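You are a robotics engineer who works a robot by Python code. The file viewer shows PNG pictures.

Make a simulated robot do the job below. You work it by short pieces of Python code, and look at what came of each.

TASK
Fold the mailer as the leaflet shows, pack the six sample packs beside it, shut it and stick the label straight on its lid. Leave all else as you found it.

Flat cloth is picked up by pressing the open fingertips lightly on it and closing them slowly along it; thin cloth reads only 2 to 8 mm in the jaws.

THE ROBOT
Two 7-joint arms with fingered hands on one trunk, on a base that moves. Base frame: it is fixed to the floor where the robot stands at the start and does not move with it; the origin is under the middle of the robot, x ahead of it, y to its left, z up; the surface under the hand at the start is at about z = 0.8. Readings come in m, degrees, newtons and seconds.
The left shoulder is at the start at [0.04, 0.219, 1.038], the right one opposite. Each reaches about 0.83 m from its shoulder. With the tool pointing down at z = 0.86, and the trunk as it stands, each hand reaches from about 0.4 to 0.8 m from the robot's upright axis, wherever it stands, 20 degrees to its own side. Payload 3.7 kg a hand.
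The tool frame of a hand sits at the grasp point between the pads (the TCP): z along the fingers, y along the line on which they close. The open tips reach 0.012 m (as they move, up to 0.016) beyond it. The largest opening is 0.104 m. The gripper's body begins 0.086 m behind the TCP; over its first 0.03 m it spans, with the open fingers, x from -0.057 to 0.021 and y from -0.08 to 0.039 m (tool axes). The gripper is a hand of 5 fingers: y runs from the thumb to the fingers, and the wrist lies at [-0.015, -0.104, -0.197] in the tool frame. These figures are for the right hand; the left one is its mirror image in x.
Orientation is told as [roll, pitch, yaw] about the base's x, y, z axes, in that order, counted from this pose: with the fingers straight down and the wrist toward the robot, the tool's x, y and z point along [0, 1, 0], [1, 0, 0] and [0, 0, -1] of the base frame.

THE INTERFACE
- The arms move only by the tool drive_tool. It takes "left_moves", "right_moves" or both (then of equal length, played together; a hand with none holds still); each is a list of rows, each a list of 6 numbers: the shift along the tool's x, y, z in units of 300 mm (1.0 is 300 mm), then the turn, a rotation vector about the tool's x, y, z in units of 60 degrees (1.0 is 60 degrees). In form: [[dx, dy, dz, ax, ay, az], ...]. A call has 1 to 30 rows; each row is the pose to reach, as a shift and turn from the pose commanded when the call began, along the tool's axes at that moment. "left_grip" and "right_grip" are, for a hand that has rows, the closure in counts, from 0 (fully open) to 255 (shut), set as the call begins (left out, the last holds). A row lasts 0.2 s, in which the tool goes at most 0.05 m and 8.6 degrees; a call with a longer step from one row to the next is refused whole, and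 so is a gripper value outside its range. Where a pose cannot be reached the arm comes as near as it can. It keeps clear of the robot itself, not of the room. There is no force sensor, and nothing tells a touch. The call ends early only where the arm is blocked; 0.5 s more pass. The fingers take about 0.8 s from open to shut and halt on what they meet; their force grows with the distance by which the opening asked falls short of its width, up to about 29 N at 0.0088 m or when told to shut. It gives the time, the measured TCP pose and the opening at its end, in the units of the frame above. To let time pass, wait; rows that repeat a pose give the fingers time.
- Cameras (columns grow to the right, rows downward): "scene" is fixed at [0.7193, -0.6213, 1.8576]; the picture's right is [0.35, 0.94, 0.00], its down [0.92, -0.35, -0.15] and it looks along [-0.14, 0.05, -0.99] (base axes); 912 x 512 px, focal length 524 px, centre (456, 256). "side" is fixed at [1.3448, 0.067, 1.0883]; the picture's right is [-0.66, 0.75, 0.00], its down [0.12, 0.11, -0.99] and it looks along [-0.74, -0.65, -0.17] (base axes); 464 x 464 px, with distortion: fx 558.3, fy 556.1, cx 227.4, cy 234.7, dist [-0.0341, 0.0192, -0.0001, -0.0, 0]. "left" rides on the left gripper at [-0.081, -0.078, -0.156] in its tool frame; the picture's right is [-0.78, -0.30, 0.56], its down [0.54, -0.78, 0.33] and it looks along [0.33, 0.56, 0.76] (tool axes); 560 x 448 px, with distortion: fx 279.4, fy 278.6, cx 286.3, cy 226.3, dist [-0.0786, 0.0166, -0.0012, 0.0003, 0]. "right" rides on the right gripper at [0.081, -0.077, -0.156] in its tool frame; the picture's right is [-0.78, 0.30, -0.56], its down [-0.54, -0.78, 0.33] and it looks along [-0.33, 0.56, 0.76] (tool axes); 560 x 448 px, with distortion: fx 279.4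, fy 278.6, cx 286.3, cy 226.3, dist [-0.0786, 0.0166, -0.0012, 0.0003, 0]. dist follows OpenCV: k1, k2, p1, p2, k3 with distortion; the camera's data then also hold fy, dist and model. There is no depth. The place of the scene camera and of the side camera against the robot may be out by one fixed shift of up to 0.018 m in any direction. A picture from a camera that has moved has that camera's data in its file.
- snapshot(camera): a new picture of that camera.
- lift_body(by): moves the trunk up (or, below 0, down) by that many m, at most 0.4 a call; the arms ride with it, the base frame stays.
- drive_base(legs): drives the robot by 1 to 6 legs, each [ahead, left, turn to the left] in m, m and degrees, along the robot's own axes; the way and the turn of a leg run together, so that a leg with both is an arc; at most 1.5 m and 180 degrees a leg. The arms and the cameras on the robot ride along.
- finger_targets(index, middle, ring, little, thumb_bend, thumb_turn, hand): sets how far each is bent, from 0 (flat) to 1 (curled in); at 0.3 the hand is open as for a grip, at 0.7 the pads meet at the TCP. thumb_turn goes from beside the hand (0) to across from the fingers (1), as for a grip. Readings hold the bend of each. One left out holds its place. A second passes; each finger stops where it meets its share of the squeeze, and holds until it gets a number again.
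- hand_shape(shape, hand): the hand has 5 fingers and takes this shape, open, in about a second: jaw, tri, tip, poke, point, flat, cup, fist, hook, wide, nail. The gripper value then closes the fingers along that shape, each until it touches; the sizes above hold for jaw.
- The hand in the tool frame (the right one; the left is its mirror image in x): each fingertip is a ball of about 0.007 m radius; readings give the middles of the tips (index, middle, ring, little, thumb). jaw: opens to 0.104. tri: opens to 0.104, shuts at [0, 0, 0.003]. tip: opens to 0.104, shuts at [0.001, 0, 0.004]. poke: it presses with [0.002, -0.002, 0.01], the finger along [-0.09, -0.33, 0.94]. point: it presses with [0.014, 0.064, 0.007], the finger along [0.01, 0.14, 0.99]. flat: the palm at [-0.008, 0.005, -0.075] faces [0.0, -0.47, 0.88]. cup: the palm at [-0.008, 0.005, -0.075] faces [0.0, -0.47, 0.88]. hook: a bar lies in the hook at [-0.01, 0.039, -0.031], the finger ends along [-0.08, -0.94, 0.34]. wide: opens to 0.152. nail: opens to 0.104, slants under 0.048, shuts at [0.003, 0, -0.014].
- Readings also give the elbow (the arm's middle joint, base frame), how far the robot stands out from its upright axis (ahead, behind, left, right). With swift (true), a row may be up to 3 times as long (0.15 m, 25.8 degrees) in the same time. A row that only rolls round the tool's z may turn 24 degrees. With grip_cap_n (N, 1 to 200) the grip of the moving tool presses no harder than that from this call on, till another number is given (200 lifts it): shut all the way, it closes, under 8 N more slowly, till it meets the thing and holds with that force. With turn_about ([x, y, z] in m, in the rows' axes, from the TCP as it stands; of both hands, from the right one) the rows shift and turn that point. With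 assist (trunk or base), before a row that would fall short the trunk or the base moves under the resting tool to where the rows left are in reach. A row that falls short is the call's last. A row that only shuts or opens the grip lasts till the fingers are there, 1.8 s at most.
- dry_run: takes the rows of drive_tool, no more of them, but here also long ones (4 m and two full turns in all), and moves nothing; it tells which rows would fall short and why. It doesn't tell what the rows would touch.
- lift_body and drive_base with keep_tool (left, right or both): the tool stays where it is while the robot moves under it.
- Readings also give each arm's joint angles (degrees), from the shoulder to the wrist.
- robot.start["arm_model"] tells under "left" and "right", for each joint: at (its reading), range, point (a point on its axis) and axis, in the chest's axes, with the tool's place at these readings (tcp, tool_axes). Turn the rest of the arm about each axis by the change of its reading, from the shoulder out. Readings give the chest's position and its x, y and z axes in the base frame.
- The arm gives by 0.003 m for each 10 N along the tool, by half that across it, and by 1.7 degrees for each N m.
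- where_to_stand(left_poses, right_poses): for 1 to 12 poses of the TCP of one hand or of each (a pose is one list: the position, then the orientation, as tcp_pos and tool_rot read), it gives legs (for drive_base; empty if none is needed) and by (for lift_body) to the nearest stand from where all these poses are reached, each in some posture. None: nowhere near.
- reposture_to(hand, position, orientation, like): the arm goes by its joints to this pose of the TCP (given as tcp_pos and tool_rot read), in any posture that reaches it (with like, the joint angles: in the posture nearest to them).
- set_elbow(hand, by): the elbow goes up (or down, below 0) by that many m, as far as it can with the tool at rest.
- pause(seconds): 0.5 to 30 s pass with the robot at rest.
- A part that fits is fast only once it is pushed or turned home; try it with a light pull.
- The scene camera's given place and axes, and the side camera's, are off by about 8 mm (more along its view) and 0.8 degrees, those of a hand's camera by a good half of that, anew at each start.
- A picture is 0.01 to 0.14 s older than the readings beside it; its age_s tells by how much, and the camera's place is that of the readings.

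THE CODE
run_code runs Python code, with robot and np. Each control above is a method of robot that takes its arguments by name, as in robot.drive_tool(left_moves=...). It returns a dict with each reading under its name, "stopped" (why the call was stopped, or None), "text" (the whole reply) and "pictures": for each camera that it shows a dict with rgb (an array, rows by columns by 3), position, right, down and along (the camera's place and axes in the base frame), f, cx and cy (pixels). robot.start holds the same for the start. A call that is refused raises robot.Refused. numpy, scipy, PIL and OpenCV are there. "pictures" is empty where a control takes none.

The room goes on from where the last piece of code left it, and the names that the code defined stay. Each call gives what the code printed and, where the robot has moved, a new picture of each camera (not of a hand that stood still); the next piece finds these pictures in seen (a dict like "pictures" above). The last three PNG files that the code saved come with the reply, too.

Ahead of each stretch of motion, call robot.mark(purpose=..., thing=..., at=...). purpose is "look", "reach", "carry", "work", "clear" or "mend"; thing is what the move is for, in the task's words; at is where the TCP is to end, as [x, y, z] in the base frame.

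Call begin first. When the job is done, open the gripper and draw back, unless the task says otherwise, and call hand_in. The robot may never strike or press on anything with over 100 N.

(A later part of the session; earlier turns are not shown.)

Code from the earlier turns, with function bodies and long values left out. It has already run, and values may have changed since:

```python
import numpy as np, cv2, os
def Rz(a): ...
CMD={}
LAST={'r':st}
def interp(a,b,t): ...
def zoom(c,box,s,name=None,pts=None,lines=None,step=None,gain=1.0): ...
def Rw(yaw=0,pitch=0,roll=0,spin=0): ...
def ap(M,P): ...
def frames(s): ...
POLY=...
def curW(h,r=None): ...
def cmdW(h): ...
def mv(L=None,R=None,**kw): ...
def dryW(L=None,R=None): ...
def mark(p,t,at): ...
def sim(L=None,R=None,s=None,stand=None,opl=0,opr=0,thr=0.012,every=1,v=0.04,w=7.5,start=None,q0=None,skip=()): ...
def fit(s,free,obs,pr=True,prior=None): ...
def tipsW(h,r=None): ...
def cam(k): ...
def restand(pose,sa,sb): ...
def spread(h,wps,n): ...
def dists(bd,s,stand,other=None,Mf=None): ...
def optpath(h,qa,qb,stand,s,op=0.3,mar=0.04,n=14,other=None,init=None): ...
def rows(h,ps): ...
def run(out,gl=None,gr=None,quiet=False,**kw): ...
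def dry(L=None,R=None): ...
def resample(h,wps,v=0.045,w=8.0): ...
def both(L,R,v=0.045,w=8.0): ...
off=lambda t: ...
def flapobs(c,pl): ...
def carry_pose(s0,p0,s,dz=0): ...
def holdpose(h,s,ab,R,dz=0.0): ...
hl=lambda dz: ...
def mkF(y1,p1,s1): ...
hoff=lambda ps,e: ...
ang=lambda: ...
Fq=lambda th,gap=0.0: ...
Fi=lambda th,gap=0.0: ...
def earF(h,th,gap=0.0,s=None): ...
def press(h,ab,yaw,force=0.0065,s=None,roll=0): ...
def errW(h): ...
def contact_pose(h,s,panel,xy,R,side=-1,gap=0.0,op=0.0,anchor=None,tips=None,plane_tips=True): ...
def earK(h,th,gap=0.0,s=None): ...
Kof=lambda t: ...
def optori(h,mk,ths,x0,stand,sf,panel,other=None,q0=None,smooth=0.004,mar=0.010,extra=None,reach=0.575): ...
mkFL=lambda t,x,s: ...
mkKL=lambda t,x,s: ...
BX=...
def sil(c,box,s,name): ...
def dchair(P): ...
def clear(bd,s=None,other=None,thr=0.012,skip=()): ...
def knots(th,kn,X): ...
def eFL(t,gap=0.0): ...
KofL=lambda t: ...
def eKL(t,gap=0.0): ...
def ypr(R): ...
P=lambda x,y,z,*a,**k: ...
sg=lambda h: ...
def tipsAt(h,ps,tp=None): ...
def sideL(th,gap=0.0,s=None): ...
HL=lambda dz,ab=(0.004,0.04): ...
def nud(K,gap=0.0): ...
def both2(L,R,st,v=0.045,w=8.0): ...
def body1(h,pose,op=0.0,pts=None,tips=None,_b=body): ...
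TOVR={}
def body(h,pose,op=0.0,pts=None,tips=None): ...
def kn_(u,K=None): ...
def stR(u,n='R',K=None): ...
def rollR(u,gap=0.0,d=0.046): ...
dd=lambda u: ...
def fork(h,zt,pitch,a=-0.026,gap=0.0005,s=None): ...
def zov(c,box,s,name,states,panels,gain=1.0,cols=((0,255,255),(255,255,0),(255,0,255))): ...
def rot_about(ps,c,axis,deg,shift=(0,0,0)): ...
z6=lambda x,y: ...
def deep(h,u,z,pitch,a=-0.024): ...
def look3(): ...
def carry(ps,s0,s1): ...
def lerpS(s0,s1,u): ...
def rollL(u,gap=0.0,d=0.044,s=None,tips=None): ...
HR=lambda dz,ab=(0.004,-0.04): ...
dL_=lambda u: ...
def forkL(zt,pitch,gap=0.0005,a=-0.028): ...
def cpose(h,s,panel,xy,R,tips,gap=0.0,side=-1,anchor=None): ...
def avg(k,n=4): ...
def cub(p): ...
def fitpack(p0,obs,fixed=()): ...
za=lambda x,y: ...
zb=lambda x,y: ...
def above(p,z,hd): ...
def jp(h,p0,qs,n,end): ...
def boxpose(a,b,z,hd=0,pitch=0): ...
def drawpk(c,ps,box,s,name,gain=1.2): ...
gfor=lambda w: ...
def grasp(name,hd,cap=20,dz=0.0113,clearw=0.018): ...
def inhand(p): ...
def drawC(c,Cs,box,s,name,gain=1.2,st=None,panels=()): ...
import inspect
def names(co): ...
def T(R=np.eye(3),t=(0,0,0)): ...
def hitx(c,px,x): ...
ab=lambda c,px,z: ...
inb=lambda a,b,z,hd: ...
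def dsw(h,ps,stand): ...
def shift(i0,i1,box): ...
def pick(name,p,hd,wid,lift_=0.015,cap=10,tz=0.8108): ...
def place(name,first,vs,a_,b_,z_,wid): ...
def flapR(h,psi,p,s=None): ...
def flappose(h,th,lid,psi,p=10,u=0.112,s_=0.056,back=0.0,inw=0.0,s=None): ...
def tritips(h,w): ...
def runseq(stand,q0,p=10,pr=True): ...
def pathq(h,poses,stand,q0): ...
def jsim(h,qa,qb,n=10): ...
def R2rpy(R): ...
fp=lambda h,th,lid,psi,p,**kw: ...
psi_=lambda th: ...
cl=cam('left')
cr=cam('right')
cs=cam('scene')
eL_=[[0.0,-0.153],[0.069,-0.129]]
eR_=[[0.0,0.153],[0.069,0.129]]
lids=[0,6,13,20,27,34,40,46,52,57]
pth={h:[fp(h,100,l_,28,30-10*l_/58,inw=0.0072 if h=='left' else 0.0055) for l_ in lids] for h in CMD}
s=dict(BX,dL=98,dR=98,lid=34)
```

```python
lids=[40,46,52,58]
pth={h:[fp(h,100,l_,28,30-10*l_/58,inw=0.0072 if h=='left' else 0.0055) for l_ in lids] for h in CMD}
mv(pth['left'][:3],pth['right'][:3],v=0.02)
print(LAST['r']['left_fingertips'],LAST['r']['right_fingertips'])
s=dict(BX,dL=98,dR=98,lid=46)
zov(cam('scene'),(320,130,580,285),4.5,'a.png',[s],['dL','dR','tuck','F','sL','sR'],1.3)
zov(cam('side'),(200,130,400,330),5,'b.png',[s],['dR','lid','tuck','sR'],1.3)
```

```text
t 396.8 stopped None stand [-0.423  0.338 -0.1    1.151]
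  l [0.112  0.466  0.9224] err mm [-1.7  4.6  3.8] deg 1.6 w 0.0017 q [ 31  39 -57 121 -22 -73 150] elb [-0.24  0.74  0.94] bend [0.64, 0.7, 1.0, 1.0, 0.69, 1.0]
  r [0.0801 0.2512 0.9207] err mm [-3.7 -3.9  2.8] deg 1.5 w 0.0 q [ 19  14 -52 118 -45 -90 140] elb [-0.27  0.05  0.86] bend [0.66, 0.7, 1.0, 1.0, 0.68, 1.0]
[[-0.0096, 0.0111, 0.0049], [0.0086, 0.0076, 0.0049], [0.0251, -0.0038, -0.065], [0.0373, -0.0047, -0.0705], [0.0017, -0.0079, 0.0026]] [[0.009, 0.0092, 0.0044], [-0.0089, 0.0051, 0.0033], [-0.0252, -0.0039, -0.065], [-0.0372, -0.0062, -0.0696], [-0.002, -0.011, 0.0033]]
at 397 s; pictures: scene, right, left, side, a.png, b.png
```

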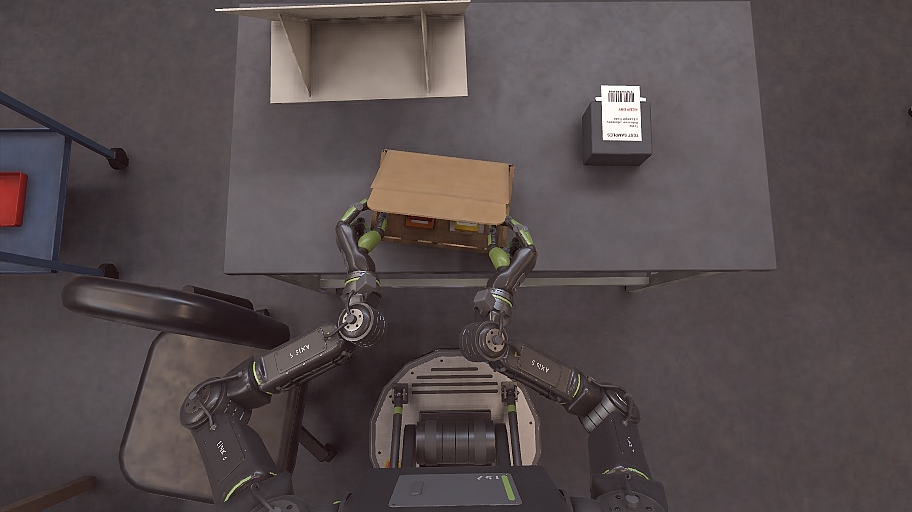

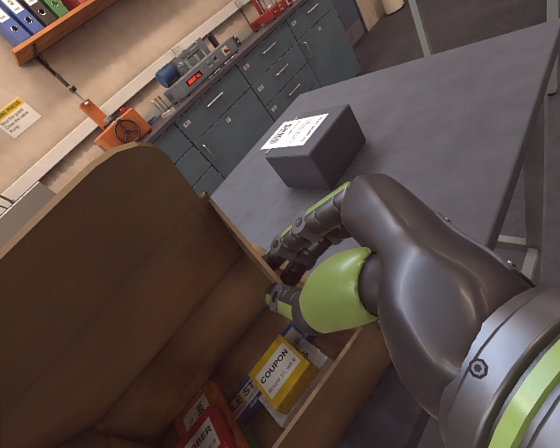

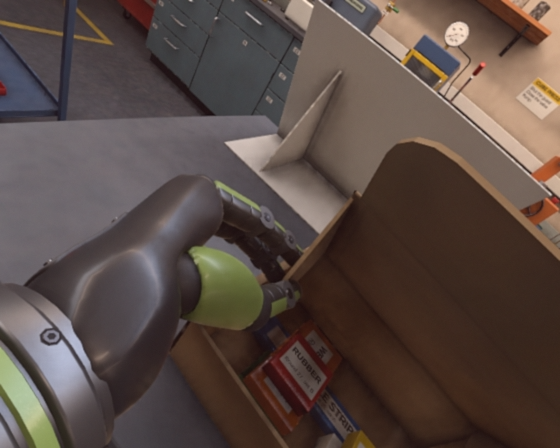

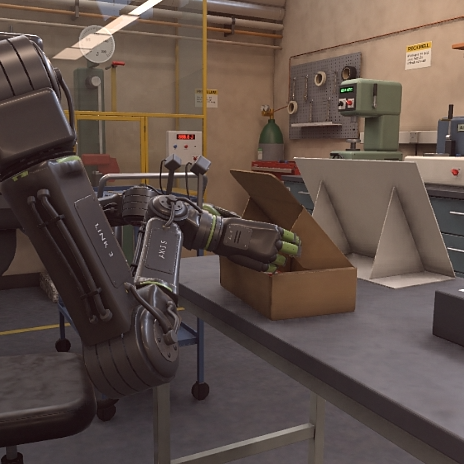

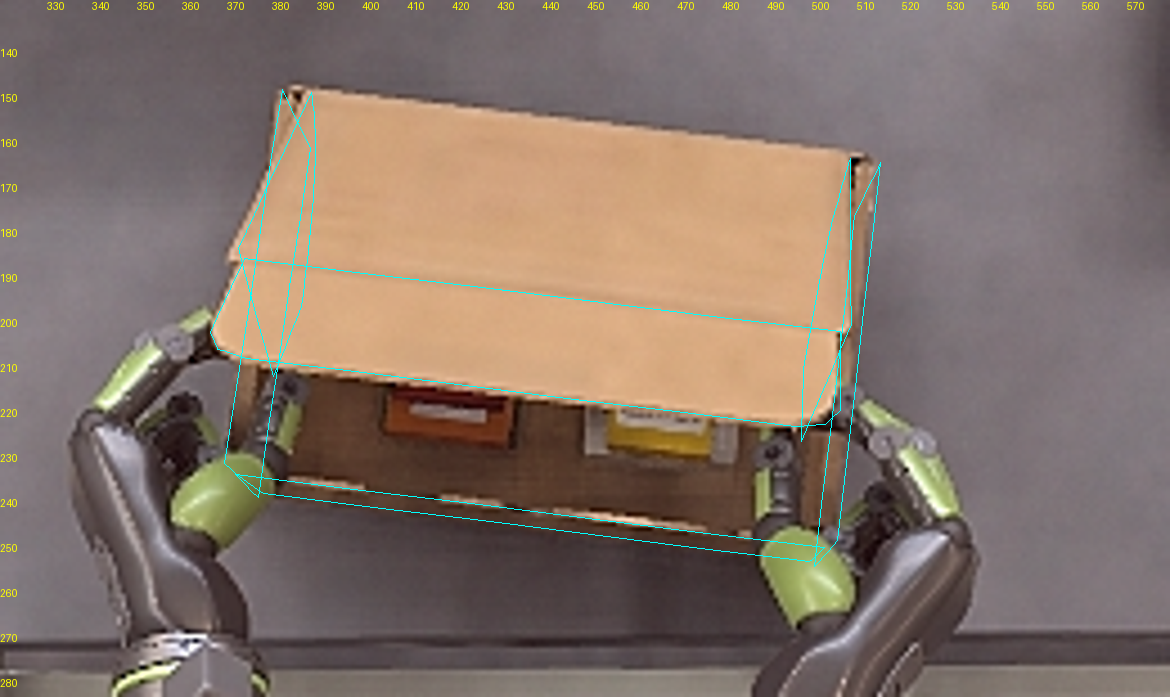

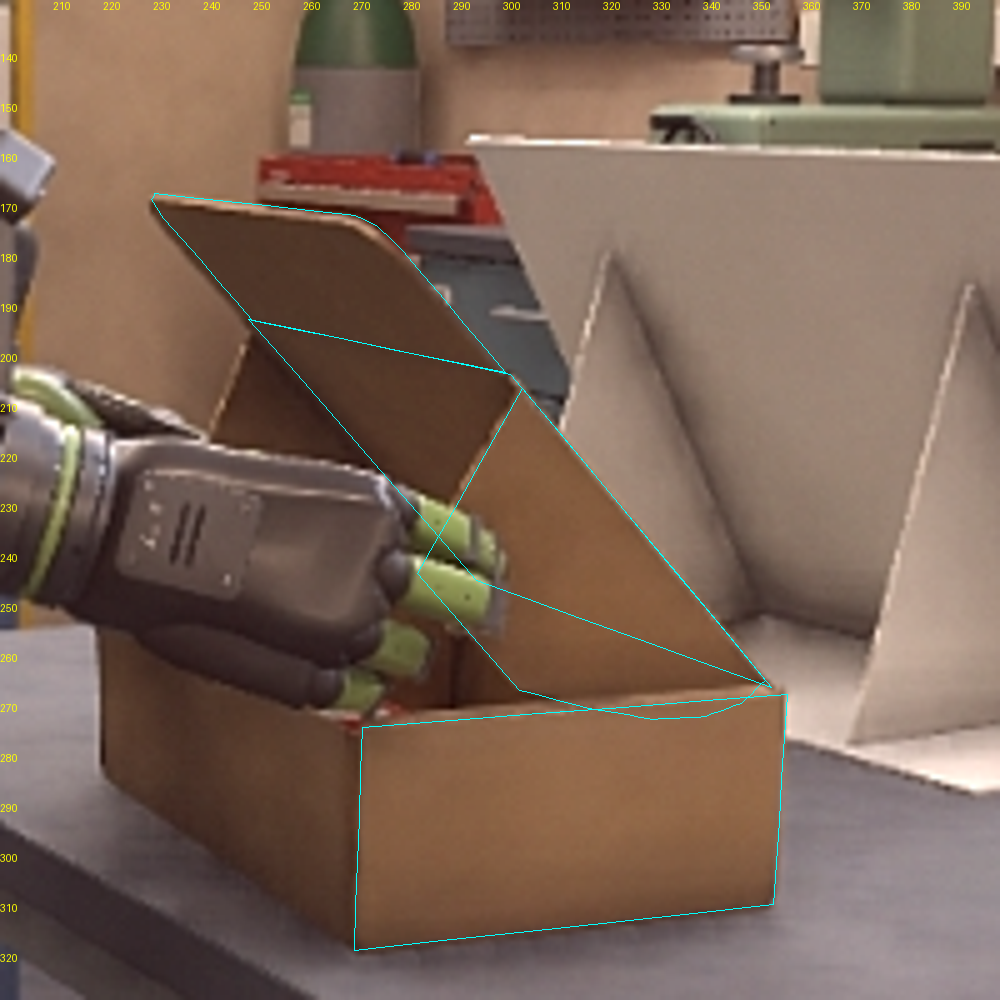

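```python
pth={h:[fp(h,100,58,28,20,inw=0.0072 if h=='left' else 0.0055),fp(h,100,58.5,28,20,inw=0.001 if h=='left' else -0.0005),fp(h,100,58.5,28,20,inw=-0.0035 if h=='left' else -0.005)] for h in CMD}
mv(pth['left'],pth['right'],v=0.012)
print(LAST['r']['left_fingertips'],LAST['r']['right_fingertips'],tipsW('left').round(3),tipsW('right').round(3))
s=dict(BX,dL=89,dR=89,lid=53)
zov(cam('scene'),(320,130,580,285),4.5,'a.png',[s],['lid','tuck','F','sL','sR'],1.3)
zov(cam('side'),(200,150,400,330),5,'b.png',[s],['dR','lid','tuck','sR'],1.3)
```

```text
t 398.0 stopped None stand [-0.421  0.337 -0.1    1.152]
  l [0.1115 0.4733 0.908 ] err mm [-0.6  0.8  3.1] deg 0.9 w 0.0006 q [ 28  40 -57 120 -25 -69 152] elb [-0.25  0.75  0.94] bend [0.67, 0.7, 1.0, 1.0, 0.71, 1.0]
  r [0.0766 0.2421 0.9034] err mm [-2.7 -3.  -0.7] deg 0.6 w 0.0005 q [ 17  17 -52 118 -46 -87 143] elb [-0.28  0.04  0.86] bend [0.68, 0.74, 1.0, 1.0, 0.68, 1.0]
[[-0.0107, 0.0089, 0.0041], [0.0093, 0.0065, 0.0031], [0.0251, -0.0038, -0.065], [0.0373, -0.0047, -0.0705], [-0.0007, -0.0068, 0.0024]] [[0.0099, 0.0073, 0.005], [-0.0103, -0.0022, -0.0016], [-0.0252, -0.0039, -0.065], [-0.0372, -0.0062, -0.0696], [0.0002, -0.0099, 0.0034]] [[0.123 0.476 0.917]
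 [0.115 0.479 0.898]
 [0.052 0.51  0.906]
 [0.044 0.515 0.897]
 [0.11  0.466 0.908]] [[0.087 0.238 0.911]
 [0.071 0.243 0.894]
 [0.01  0.223 0.902]
 [0.001 0.222 0.892]
 [0.076 0.252 0.902]]
at 398 s; pictures: scene, right, left, side, a.png, b.png
```

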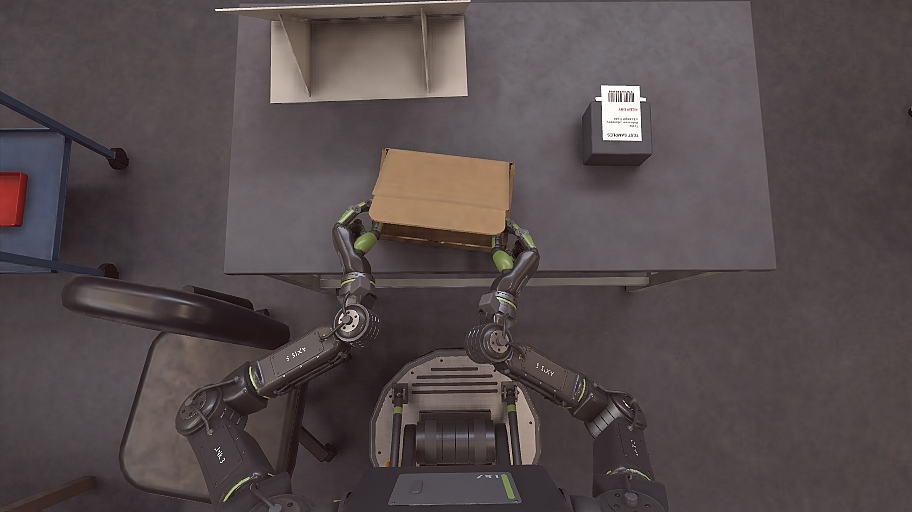

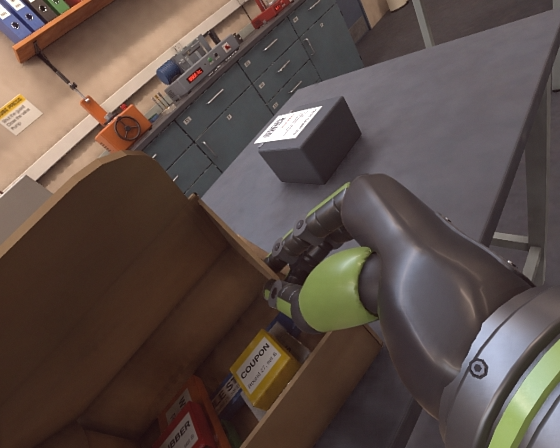

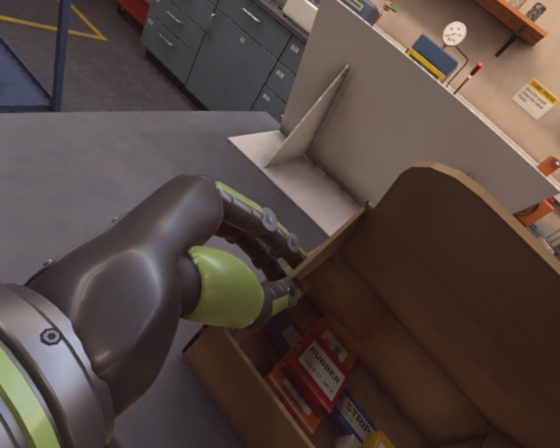

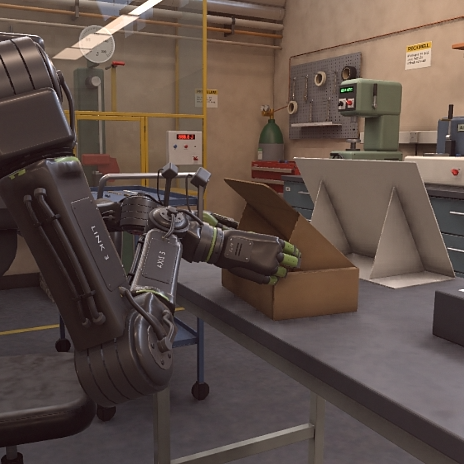

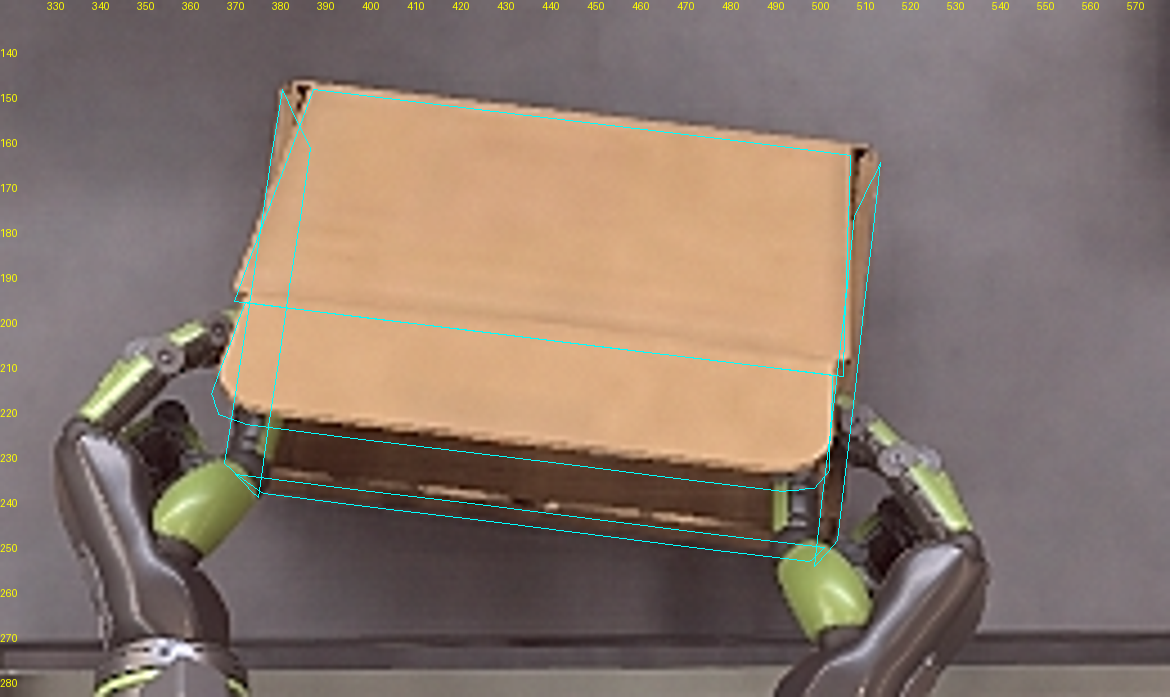

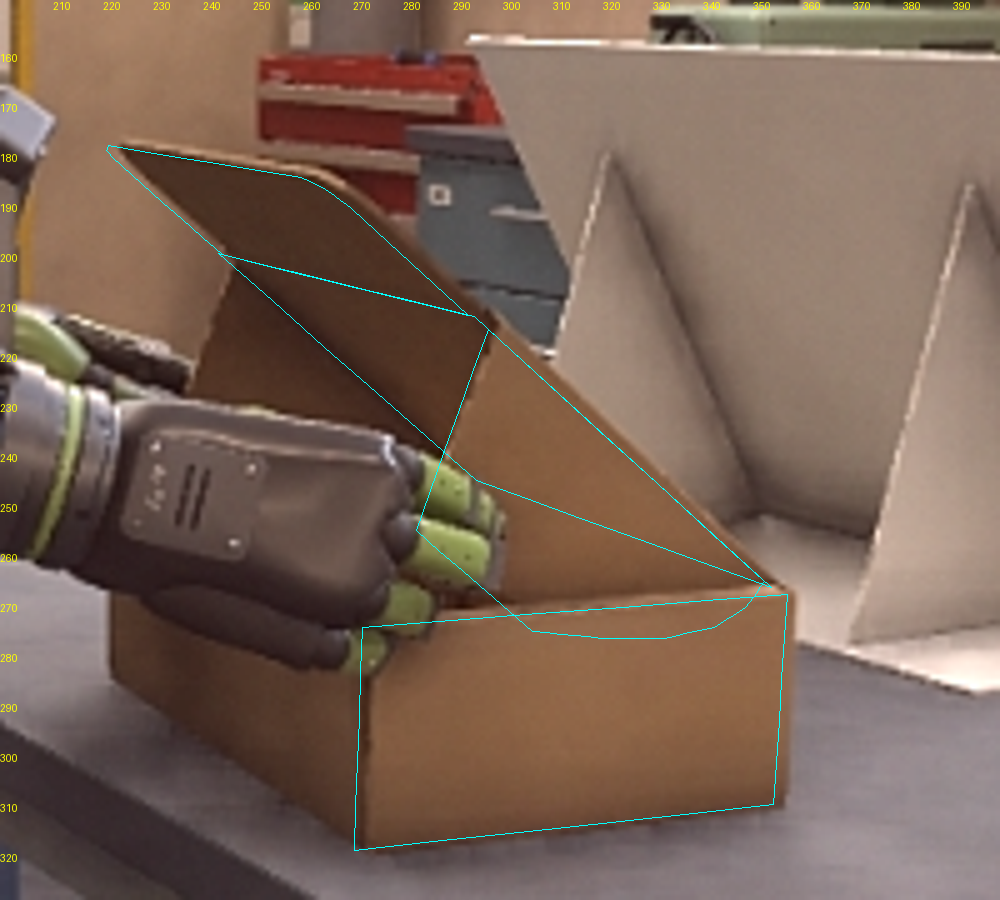

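```python
cs=avg('scene');cd=avg('side')
zs_=lambda X,Y:(320+X/4.5-0.5,130+Y/4.5-0.5);zd_=lambda X,Y:(200+X/5-0.5,150+Y/5-0.5)
te=[[0.073,0.09],[0.073,-0.09]]
obs=[(cs,'tuck',te,zs_(300,416)),(cs,'tuck',te,zs_(760,470)),(cs,'lid',[0.16,0.117],zs_(235,290)),(cs,'lid',[0.16,-0.117],zs_(849,358)),(cs,'lid',[[0,0.11],[0,-0.11]],zs_(400,94)),(cs,'lid',[[0,0.11],[0,-0.11]],zs_(800,140)),(cs,'F',[[0.078,0.12],[0.078,-0.12]],zs_(440,491)),(cs,'F',[[0.078,0.12],[0.078,-0.12]],zs_(680,519)),(cd,'tuck',te,zd_(200,158)),(cd,'lid',[0.16,-0.117],zd_(488,312)),(cd,'lid',[[0,-0.117],[0.16,-0.117]],zd_(640,450)),(cd,'F',[0,0.125],zd_(366,851)),(cd,'K',[0,-0.125],zd_(785,807))]
print(POLY['K'],POLY['sR'])
B2=fit(dict(BX,dL=89,dR=89,lid=52),['X','Y','yaw','lid','tuck','K','F'],obs)
zov(cs,(320,130,580,285),4.5,'a.png',[B2],['lid','tuck','F','sL','sR'],1.3)
zov(cd,(200,150,400,330),5,'b.png',[B2],['dR','lid','tuck','sR','F'],1.3)
for h in CMD: print(h,ap(np.linalg.inv(frames(B2)['dL' if h=='left' else 'dR']),tipsW(h)[[0,1,4]]).round(4).tolist())
```

```text
[(0, 0.125), (0.078, 0.125), (0.078, -0.125), (0, -0.125)] [(0, 0.083), (0.0785, 0.083), (0.0785, -0.083), (0, -0.083)]
{'X': 0.1388, 'Y': 0.3519, 'yaw': 352.3, 'lid': 52.3, 'tuck': 0.8, 'K': 86.9, 'F': 86.1} res [0.3 0.4 0.8 0.7 0.4 0.2 0.1 0.1 0.8 0.7 0.3 1.1 2.1]
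left [[0.0514, -0.1113, -0.0031], [0.0706, -0.1052, -0.0043], [0.0656, -0.1143, 0.0087]]
right [[0.0581, 0.1103, -0.002], [0.0812, 0.1116, 0.0009], [0.0723, 0.114, 0.0114]]
at 398 s; pictures: a.png, b.png
```

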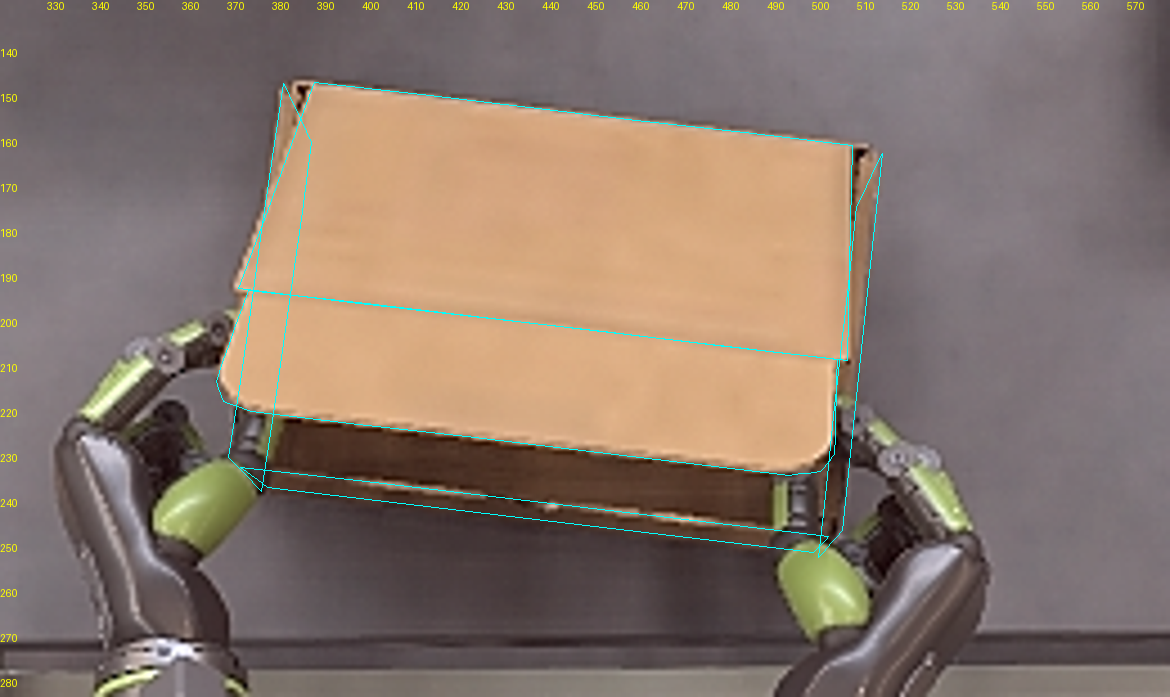

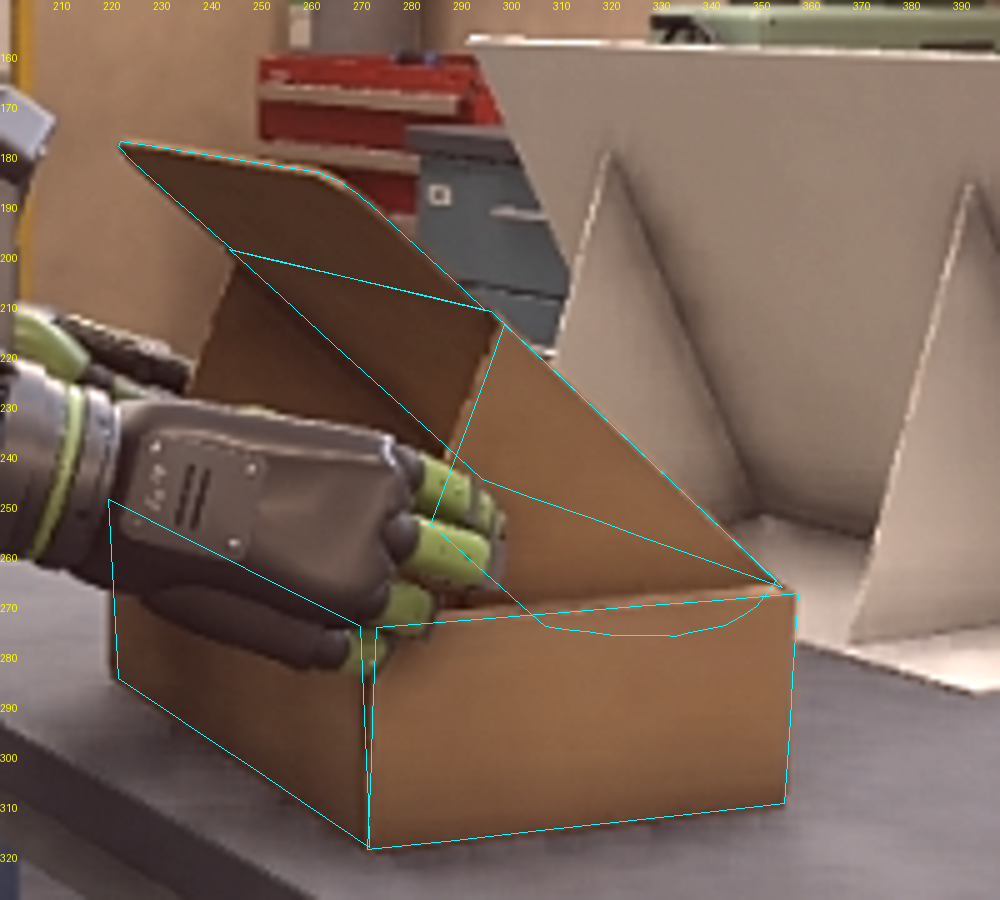

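```python
BX=dict(B2)
bpt=lambda a,b,z:ap(frames(BX)['base'],[a,b,0])[0]*[1,1,0]+[0,0,z]
THR=np.array([0.0,-0.0435,0.003])
def tpose(t,lid,s_,b,gap,hd,pitch,st=None):
    s=dict(st or BX,tuck=t,lid=lid);R_=Rw(yaw=s['yaw']+hd,pitch=pitch)
    return (ap(frames(s)['tuck'],[s_,b,-(0.0085+gap)])[0]-R_@THR,R_)
c0=cmdW('right');Rb=Rz(BX['yaw'])
hov=tpose(0,BX['lid'],0.062,0.005,0.018,35,5)
w1=(c0[0]-c0[1][:,2]*0.022+Rb@[0,-0.008,0.004],c0[1])
w2=(bpt(-0.075,-0.19,0.96),interp(c0,hov,0.3)[1]);w3=(bpt(-0.06,-0.17,1.045),interp(c0,hov,0.65)[1]);w4=(bpt(-0.045,-0.06,1.07),interp(c0,hov,0.92)[1])
pathR=[w1,w2,w3,w4,hov]
TOVR['left']=tritips('left',0.002);TOVR['right']=tritips('right',0.071)
q=sim(None,pathR,s=BX,every=2,thr=0.02,skip=('eFR','rR','iR'))
st_={h:cmdW(h) for h in CMD};st_['right']=hov
for t in (0,15,30,45,55):
    ps=tpose(t,BX['lid'],0.062-0.00012*t,0.005,0,35,5+0.38*t);print(t,end=' ')
    q=sim(None,[ps],s=dict(BX,tuck=t),start=st_,q0=q,every=99,thr=0.02,v=1,w=90);st_['right']=ps
    print('   left:',clear(body('left',curW('left')),dict(BX,tuck=t),None,0.03,skip=('dL','sL','rL','iL','eFL','F')))
print(dryW(None,pathR+[tpose(t,BX['lid'],0.06,0.005,0,35,5+0.38*t) for t in (0,25,50)]+[tpose(80,BX['lid'],0.055,0.005,0,25,35),tpose(110,60,0.052,0.005,0,15,45),tpose(110,70,0.052,0.005,0,15,45)]))
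```

```text
0 r [0.059 0.23  0.916] [ 12  18 -48 123 -47 -86 139] 
2 r [0.051 0.208 0.933] [ 12  27 -45 132 -35 -82 126] 
4 r [0.043 0.185 0.951] [ 15  39 -40 138 -20 -79 117] 
6 r [0.042 0.177 0.974] [ 16  42 -31 140  -3 -76 100] ERR0.010 
8 r [0.048 0.183 1.002] [ 29  47 -32 140  15 -78  90] 
10 r [0.054 0.189 1.031] [ 43  49 -35 136  32 -80  78] 
12 r [0.062 0.213 1.05 ] [ 56  46 -41 130  42 -83  67] 
14 r [0.074 0.256 1.06 ] [ 68  38 -50 122  48 -86  59] tuck/tip:9
16 r [0.086 0.299 1.07 ] [ 79  30 -58 111  55 -86  51] tuck/tip:19
18 r [0.104 0.356 1.06 ] [ 83  20 -64 100  55 -84  48] tuck/tip:19
19 r [0.113 0.385 1.055] [ 85  15 -67  93  55 -83  45] tuck/tip:19
0 0 r [0.101 0.387 1.041] [ 84  16 -69  96  54 -82  48] tuck/tip:1 tuck/thumb:16
   left: 
15 0 r [0.091 0.388 1.032] [ 82  18 -70 104  48 -80  53] tuck/tip:0 tuck/thumb:18
   left: 
30 0 r [0.085 0.388 1.022] [ 79  21 -72 110  39 -77  58] tuck/tip:0
   left: 
45 0 r [0.082 0.387 1.011] [ 75  23 -73 114  30 -74  61] tuck/tip:1
   left: 
55 0 r [0.082 0.387 1.004] [ 72  24 -75 116  24 -72  63] tuck/tip:0
   left: tuck/thumb:24
DRY: every row is in reach
True
at 398 s; pictures: scene, side
```

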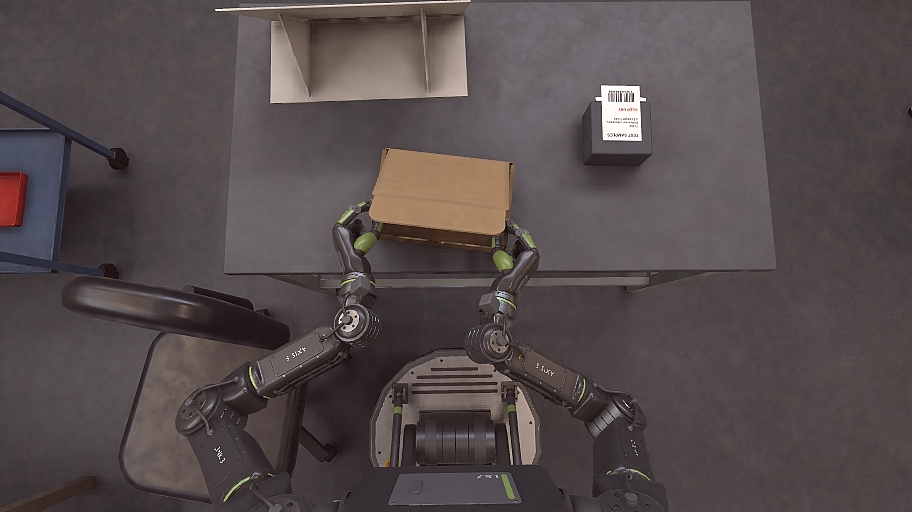

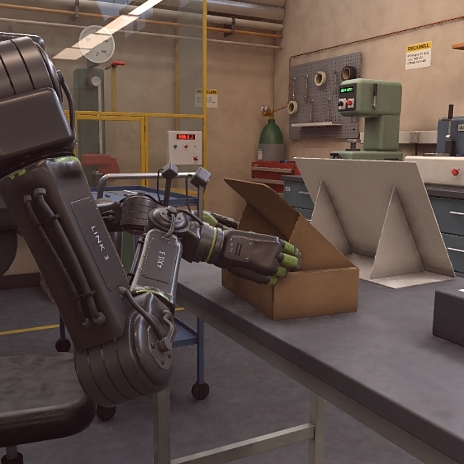

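```python
w2=(bpt(-0.05,-0.20,0.96),interp(c0,hov,0.3)[1]);w3=(bpt(-0.035,-0.19,1.05),interp(c0,hov,0.68)[1])
assert dryW(None,[w1,w2,w3])
mark('clear','right dust flap',w1[0])
cl0=cmdW('left')
mv([(cl0[0]+Rb@[0,0.002,0],cl0[1])],[c0],gr=gfor(0.03),quiet=True)
mark('reach','tuck flap of the lid',hov[0])
mv(None,[w1,w2,w3],v=[0.015,0.04,0.04])
print(LAST['r']['left_fingertips'])
zov(cam('scene'),(320,130,580,285),4.5,'a.png',[BX],['lid','tuck','F','sL','sR'],1.3)
zov(cam('side'),(200,150,400,330),5,'b.png',[BX],['dR','lid','tuck','sR','F'],1.3)
```

```text
DRY: every row is in reach
t 402.4 stopped None stand [-0.422  0.337 -0.1    1.151]
  l [0.1112 0.4743 0.9067] err mm [-1.1 -0.2  1.8] deg 0.7 w 0.0005 q [ 28  41 -57 120 -24 -68 153] elb [-0.25  0.75  0.94] bend [0.69, 0.7, 1.0, 1.0, 0.71, 1.0]
  r [0.078  0.1675 1.0501] err mm [-0.6 -0.9  0.1] deg 0.3 w 0.0321 q [ 58  56 -43 128  47 -72  68] elb [-0.22 -0.14  1.06] bend [0.58, 0.58, 0.95, 0.96, 0.57, 1.0]
[[-0.0103, 0.0069, 0.0039], [0.008, 0.0054, 0.0025], [0.0251, -0.0038, -0.065], [0.0373, -0.0047, -0.0705], [-0.0013, -0.0075, 0.0028]]
at 402 s; pictures: scene, right, side, a.png, b.png
```

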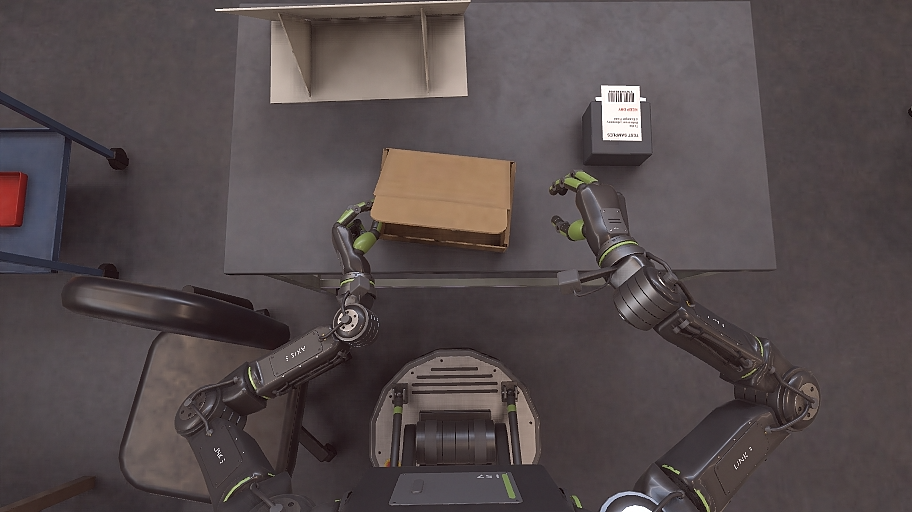

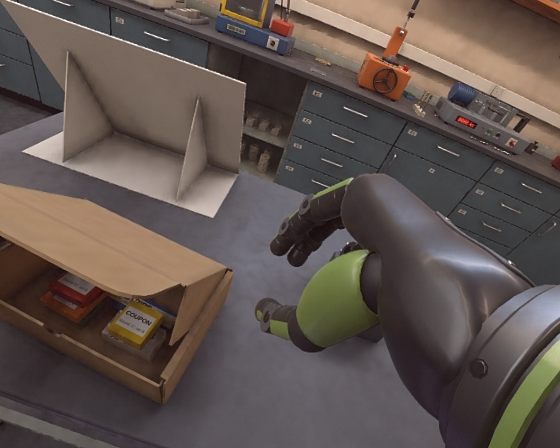

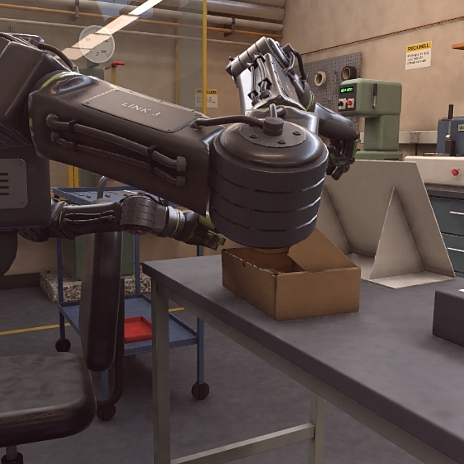

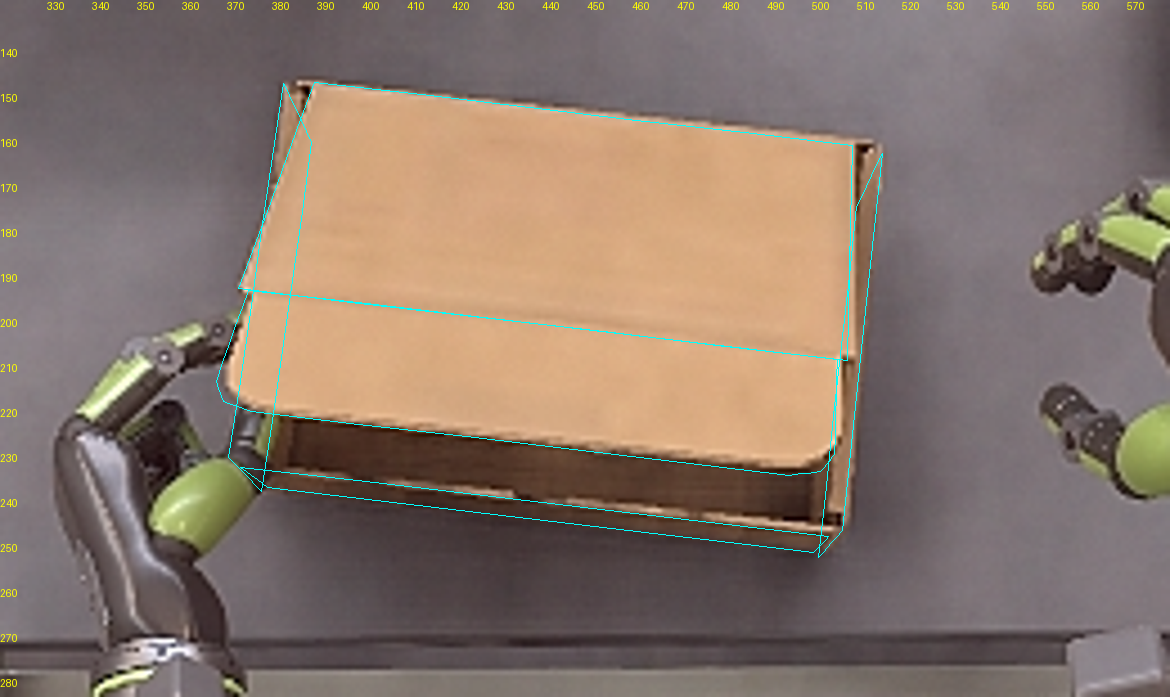

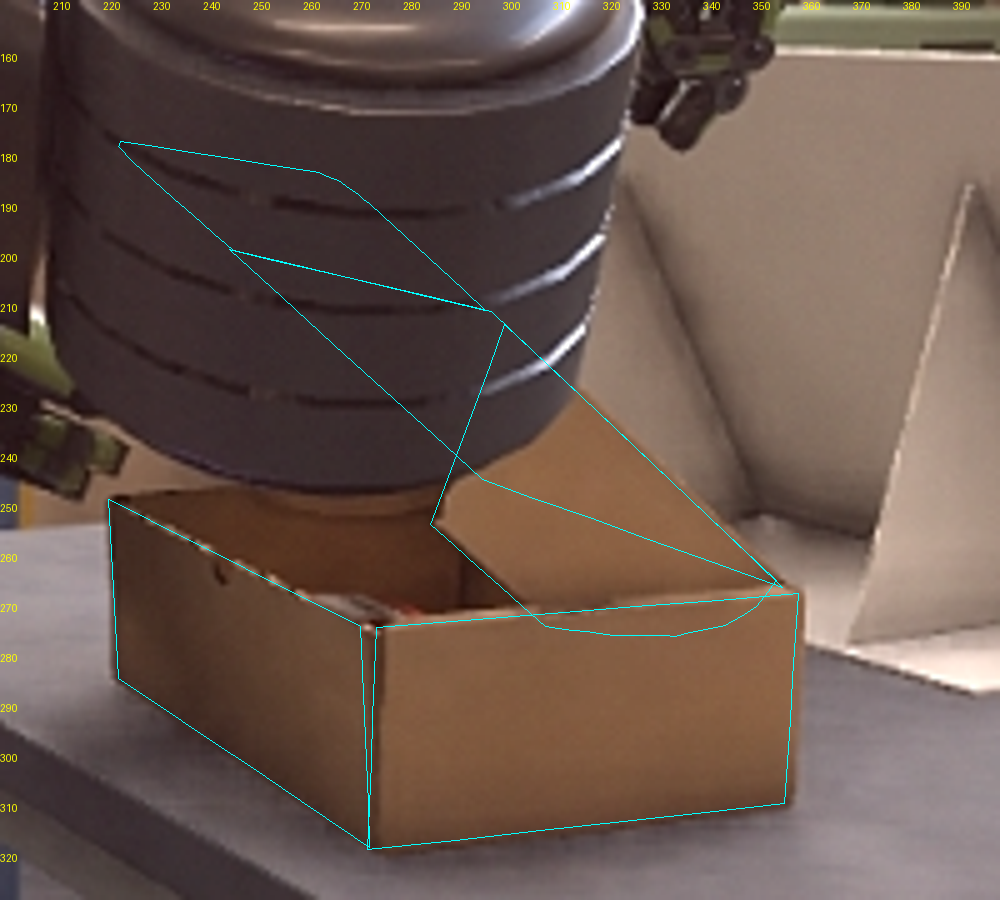

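```python
BX.update(Y=BX['Y']-0.002,X=BX['X']+0.0008,yaw=BX['yaw']+0.45,lid=52.2,tuck=0)
LID=BX['lid'];hov=tpose(0,LID,0.062,0.005,0.016,35,5)
w4=(bpt(-0.04,-0.07,1.075),interp(cmdW('right'),hov,0.75)[1])
fold=[tpose(t,LID,0.062-0.00014*t,0.005,0,35,5+0.36*t) for t in (0,8,17,26,35,44,52,60)]
assert dryW(None,[w4,hov]+fold)
mv(None,[w4,hov],v=0.035,gr=gfor(0.07),quiet=True);print(LAST['r']['right_fingertips'],errW('right'))
mark('work','tuck flap of the lid',fold[-1][0])
mv(None,fold,v=0.012)
print(LAST['r']['left_fingertips'],LAST['r']['right_fingertips'])
s=dict(BX,tuck=55)
zov(cam('scene'),(320,130,580,285),4.5,'a.png',[s],['lid','tuck','F','sL','sR'],1.3)
zov(cam('side'),(200,150,400,330),5,'b.png',[s],['dR','lid','tuck','sR','F'],1.3)
zov(cam('left'),(200,120,560,448),3,'c.png',[s],['lid','tuck','F'],1.5)
```

```text
DRY: every row is in reach
[[0.0076, 0.0423, 0.0038], [-0.0084, 0.0422, 0.0036], [-0.0248, -0.0066, -0.0559], [-0.0361, -0.0078, -0.0622], [0.0003, -0.0427, 0.003]] [-0.0022  0.0011  0.0004]
t 406.7 stopped None stand [-0.422  0.339 -0.1    1.151]
  l [0.1144 0.476  0.9033] err mm [ 2.1  1.6 -1.6] deg 0.5 w 0.0005 q [ 28  41 -57 119 -24 -68 152] elb [-0.26  0.75  0.93] bend [0.69, 0.7, 1.0, 1.0, 0.71, 1.0]
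  r [0.082  0.3848 1.0029] err mm [-3.   1.1  2.6] deg 0.6 w 0.0688 q [ 68  23 -69 117  23 -74  58] elb [-0.1   0.01  1.04] bend [0.43, 0.43, 0.95, 0.96, 0.44, 0.99]
[[-0.0103, 0.0069, 0.0039], [0.0084, 0.0062, 0.0038], [0.0251, -0.0038, -0.065], [0.0373, -0.0047, -0.0705], [-0.0013, -0.0075, 0.0028]] [[0.0076, 0.0423, 0.0038], [-0.0084, 0.0422, 0.0036], [-0.0248, -0.0066, -0.0559], [-0.0361, -0.0078, -0.0622], [0.0, -0.0458, 0.0018]]
at 407 s; pictures: scene, right, side, a.png, b.png, c.png
```

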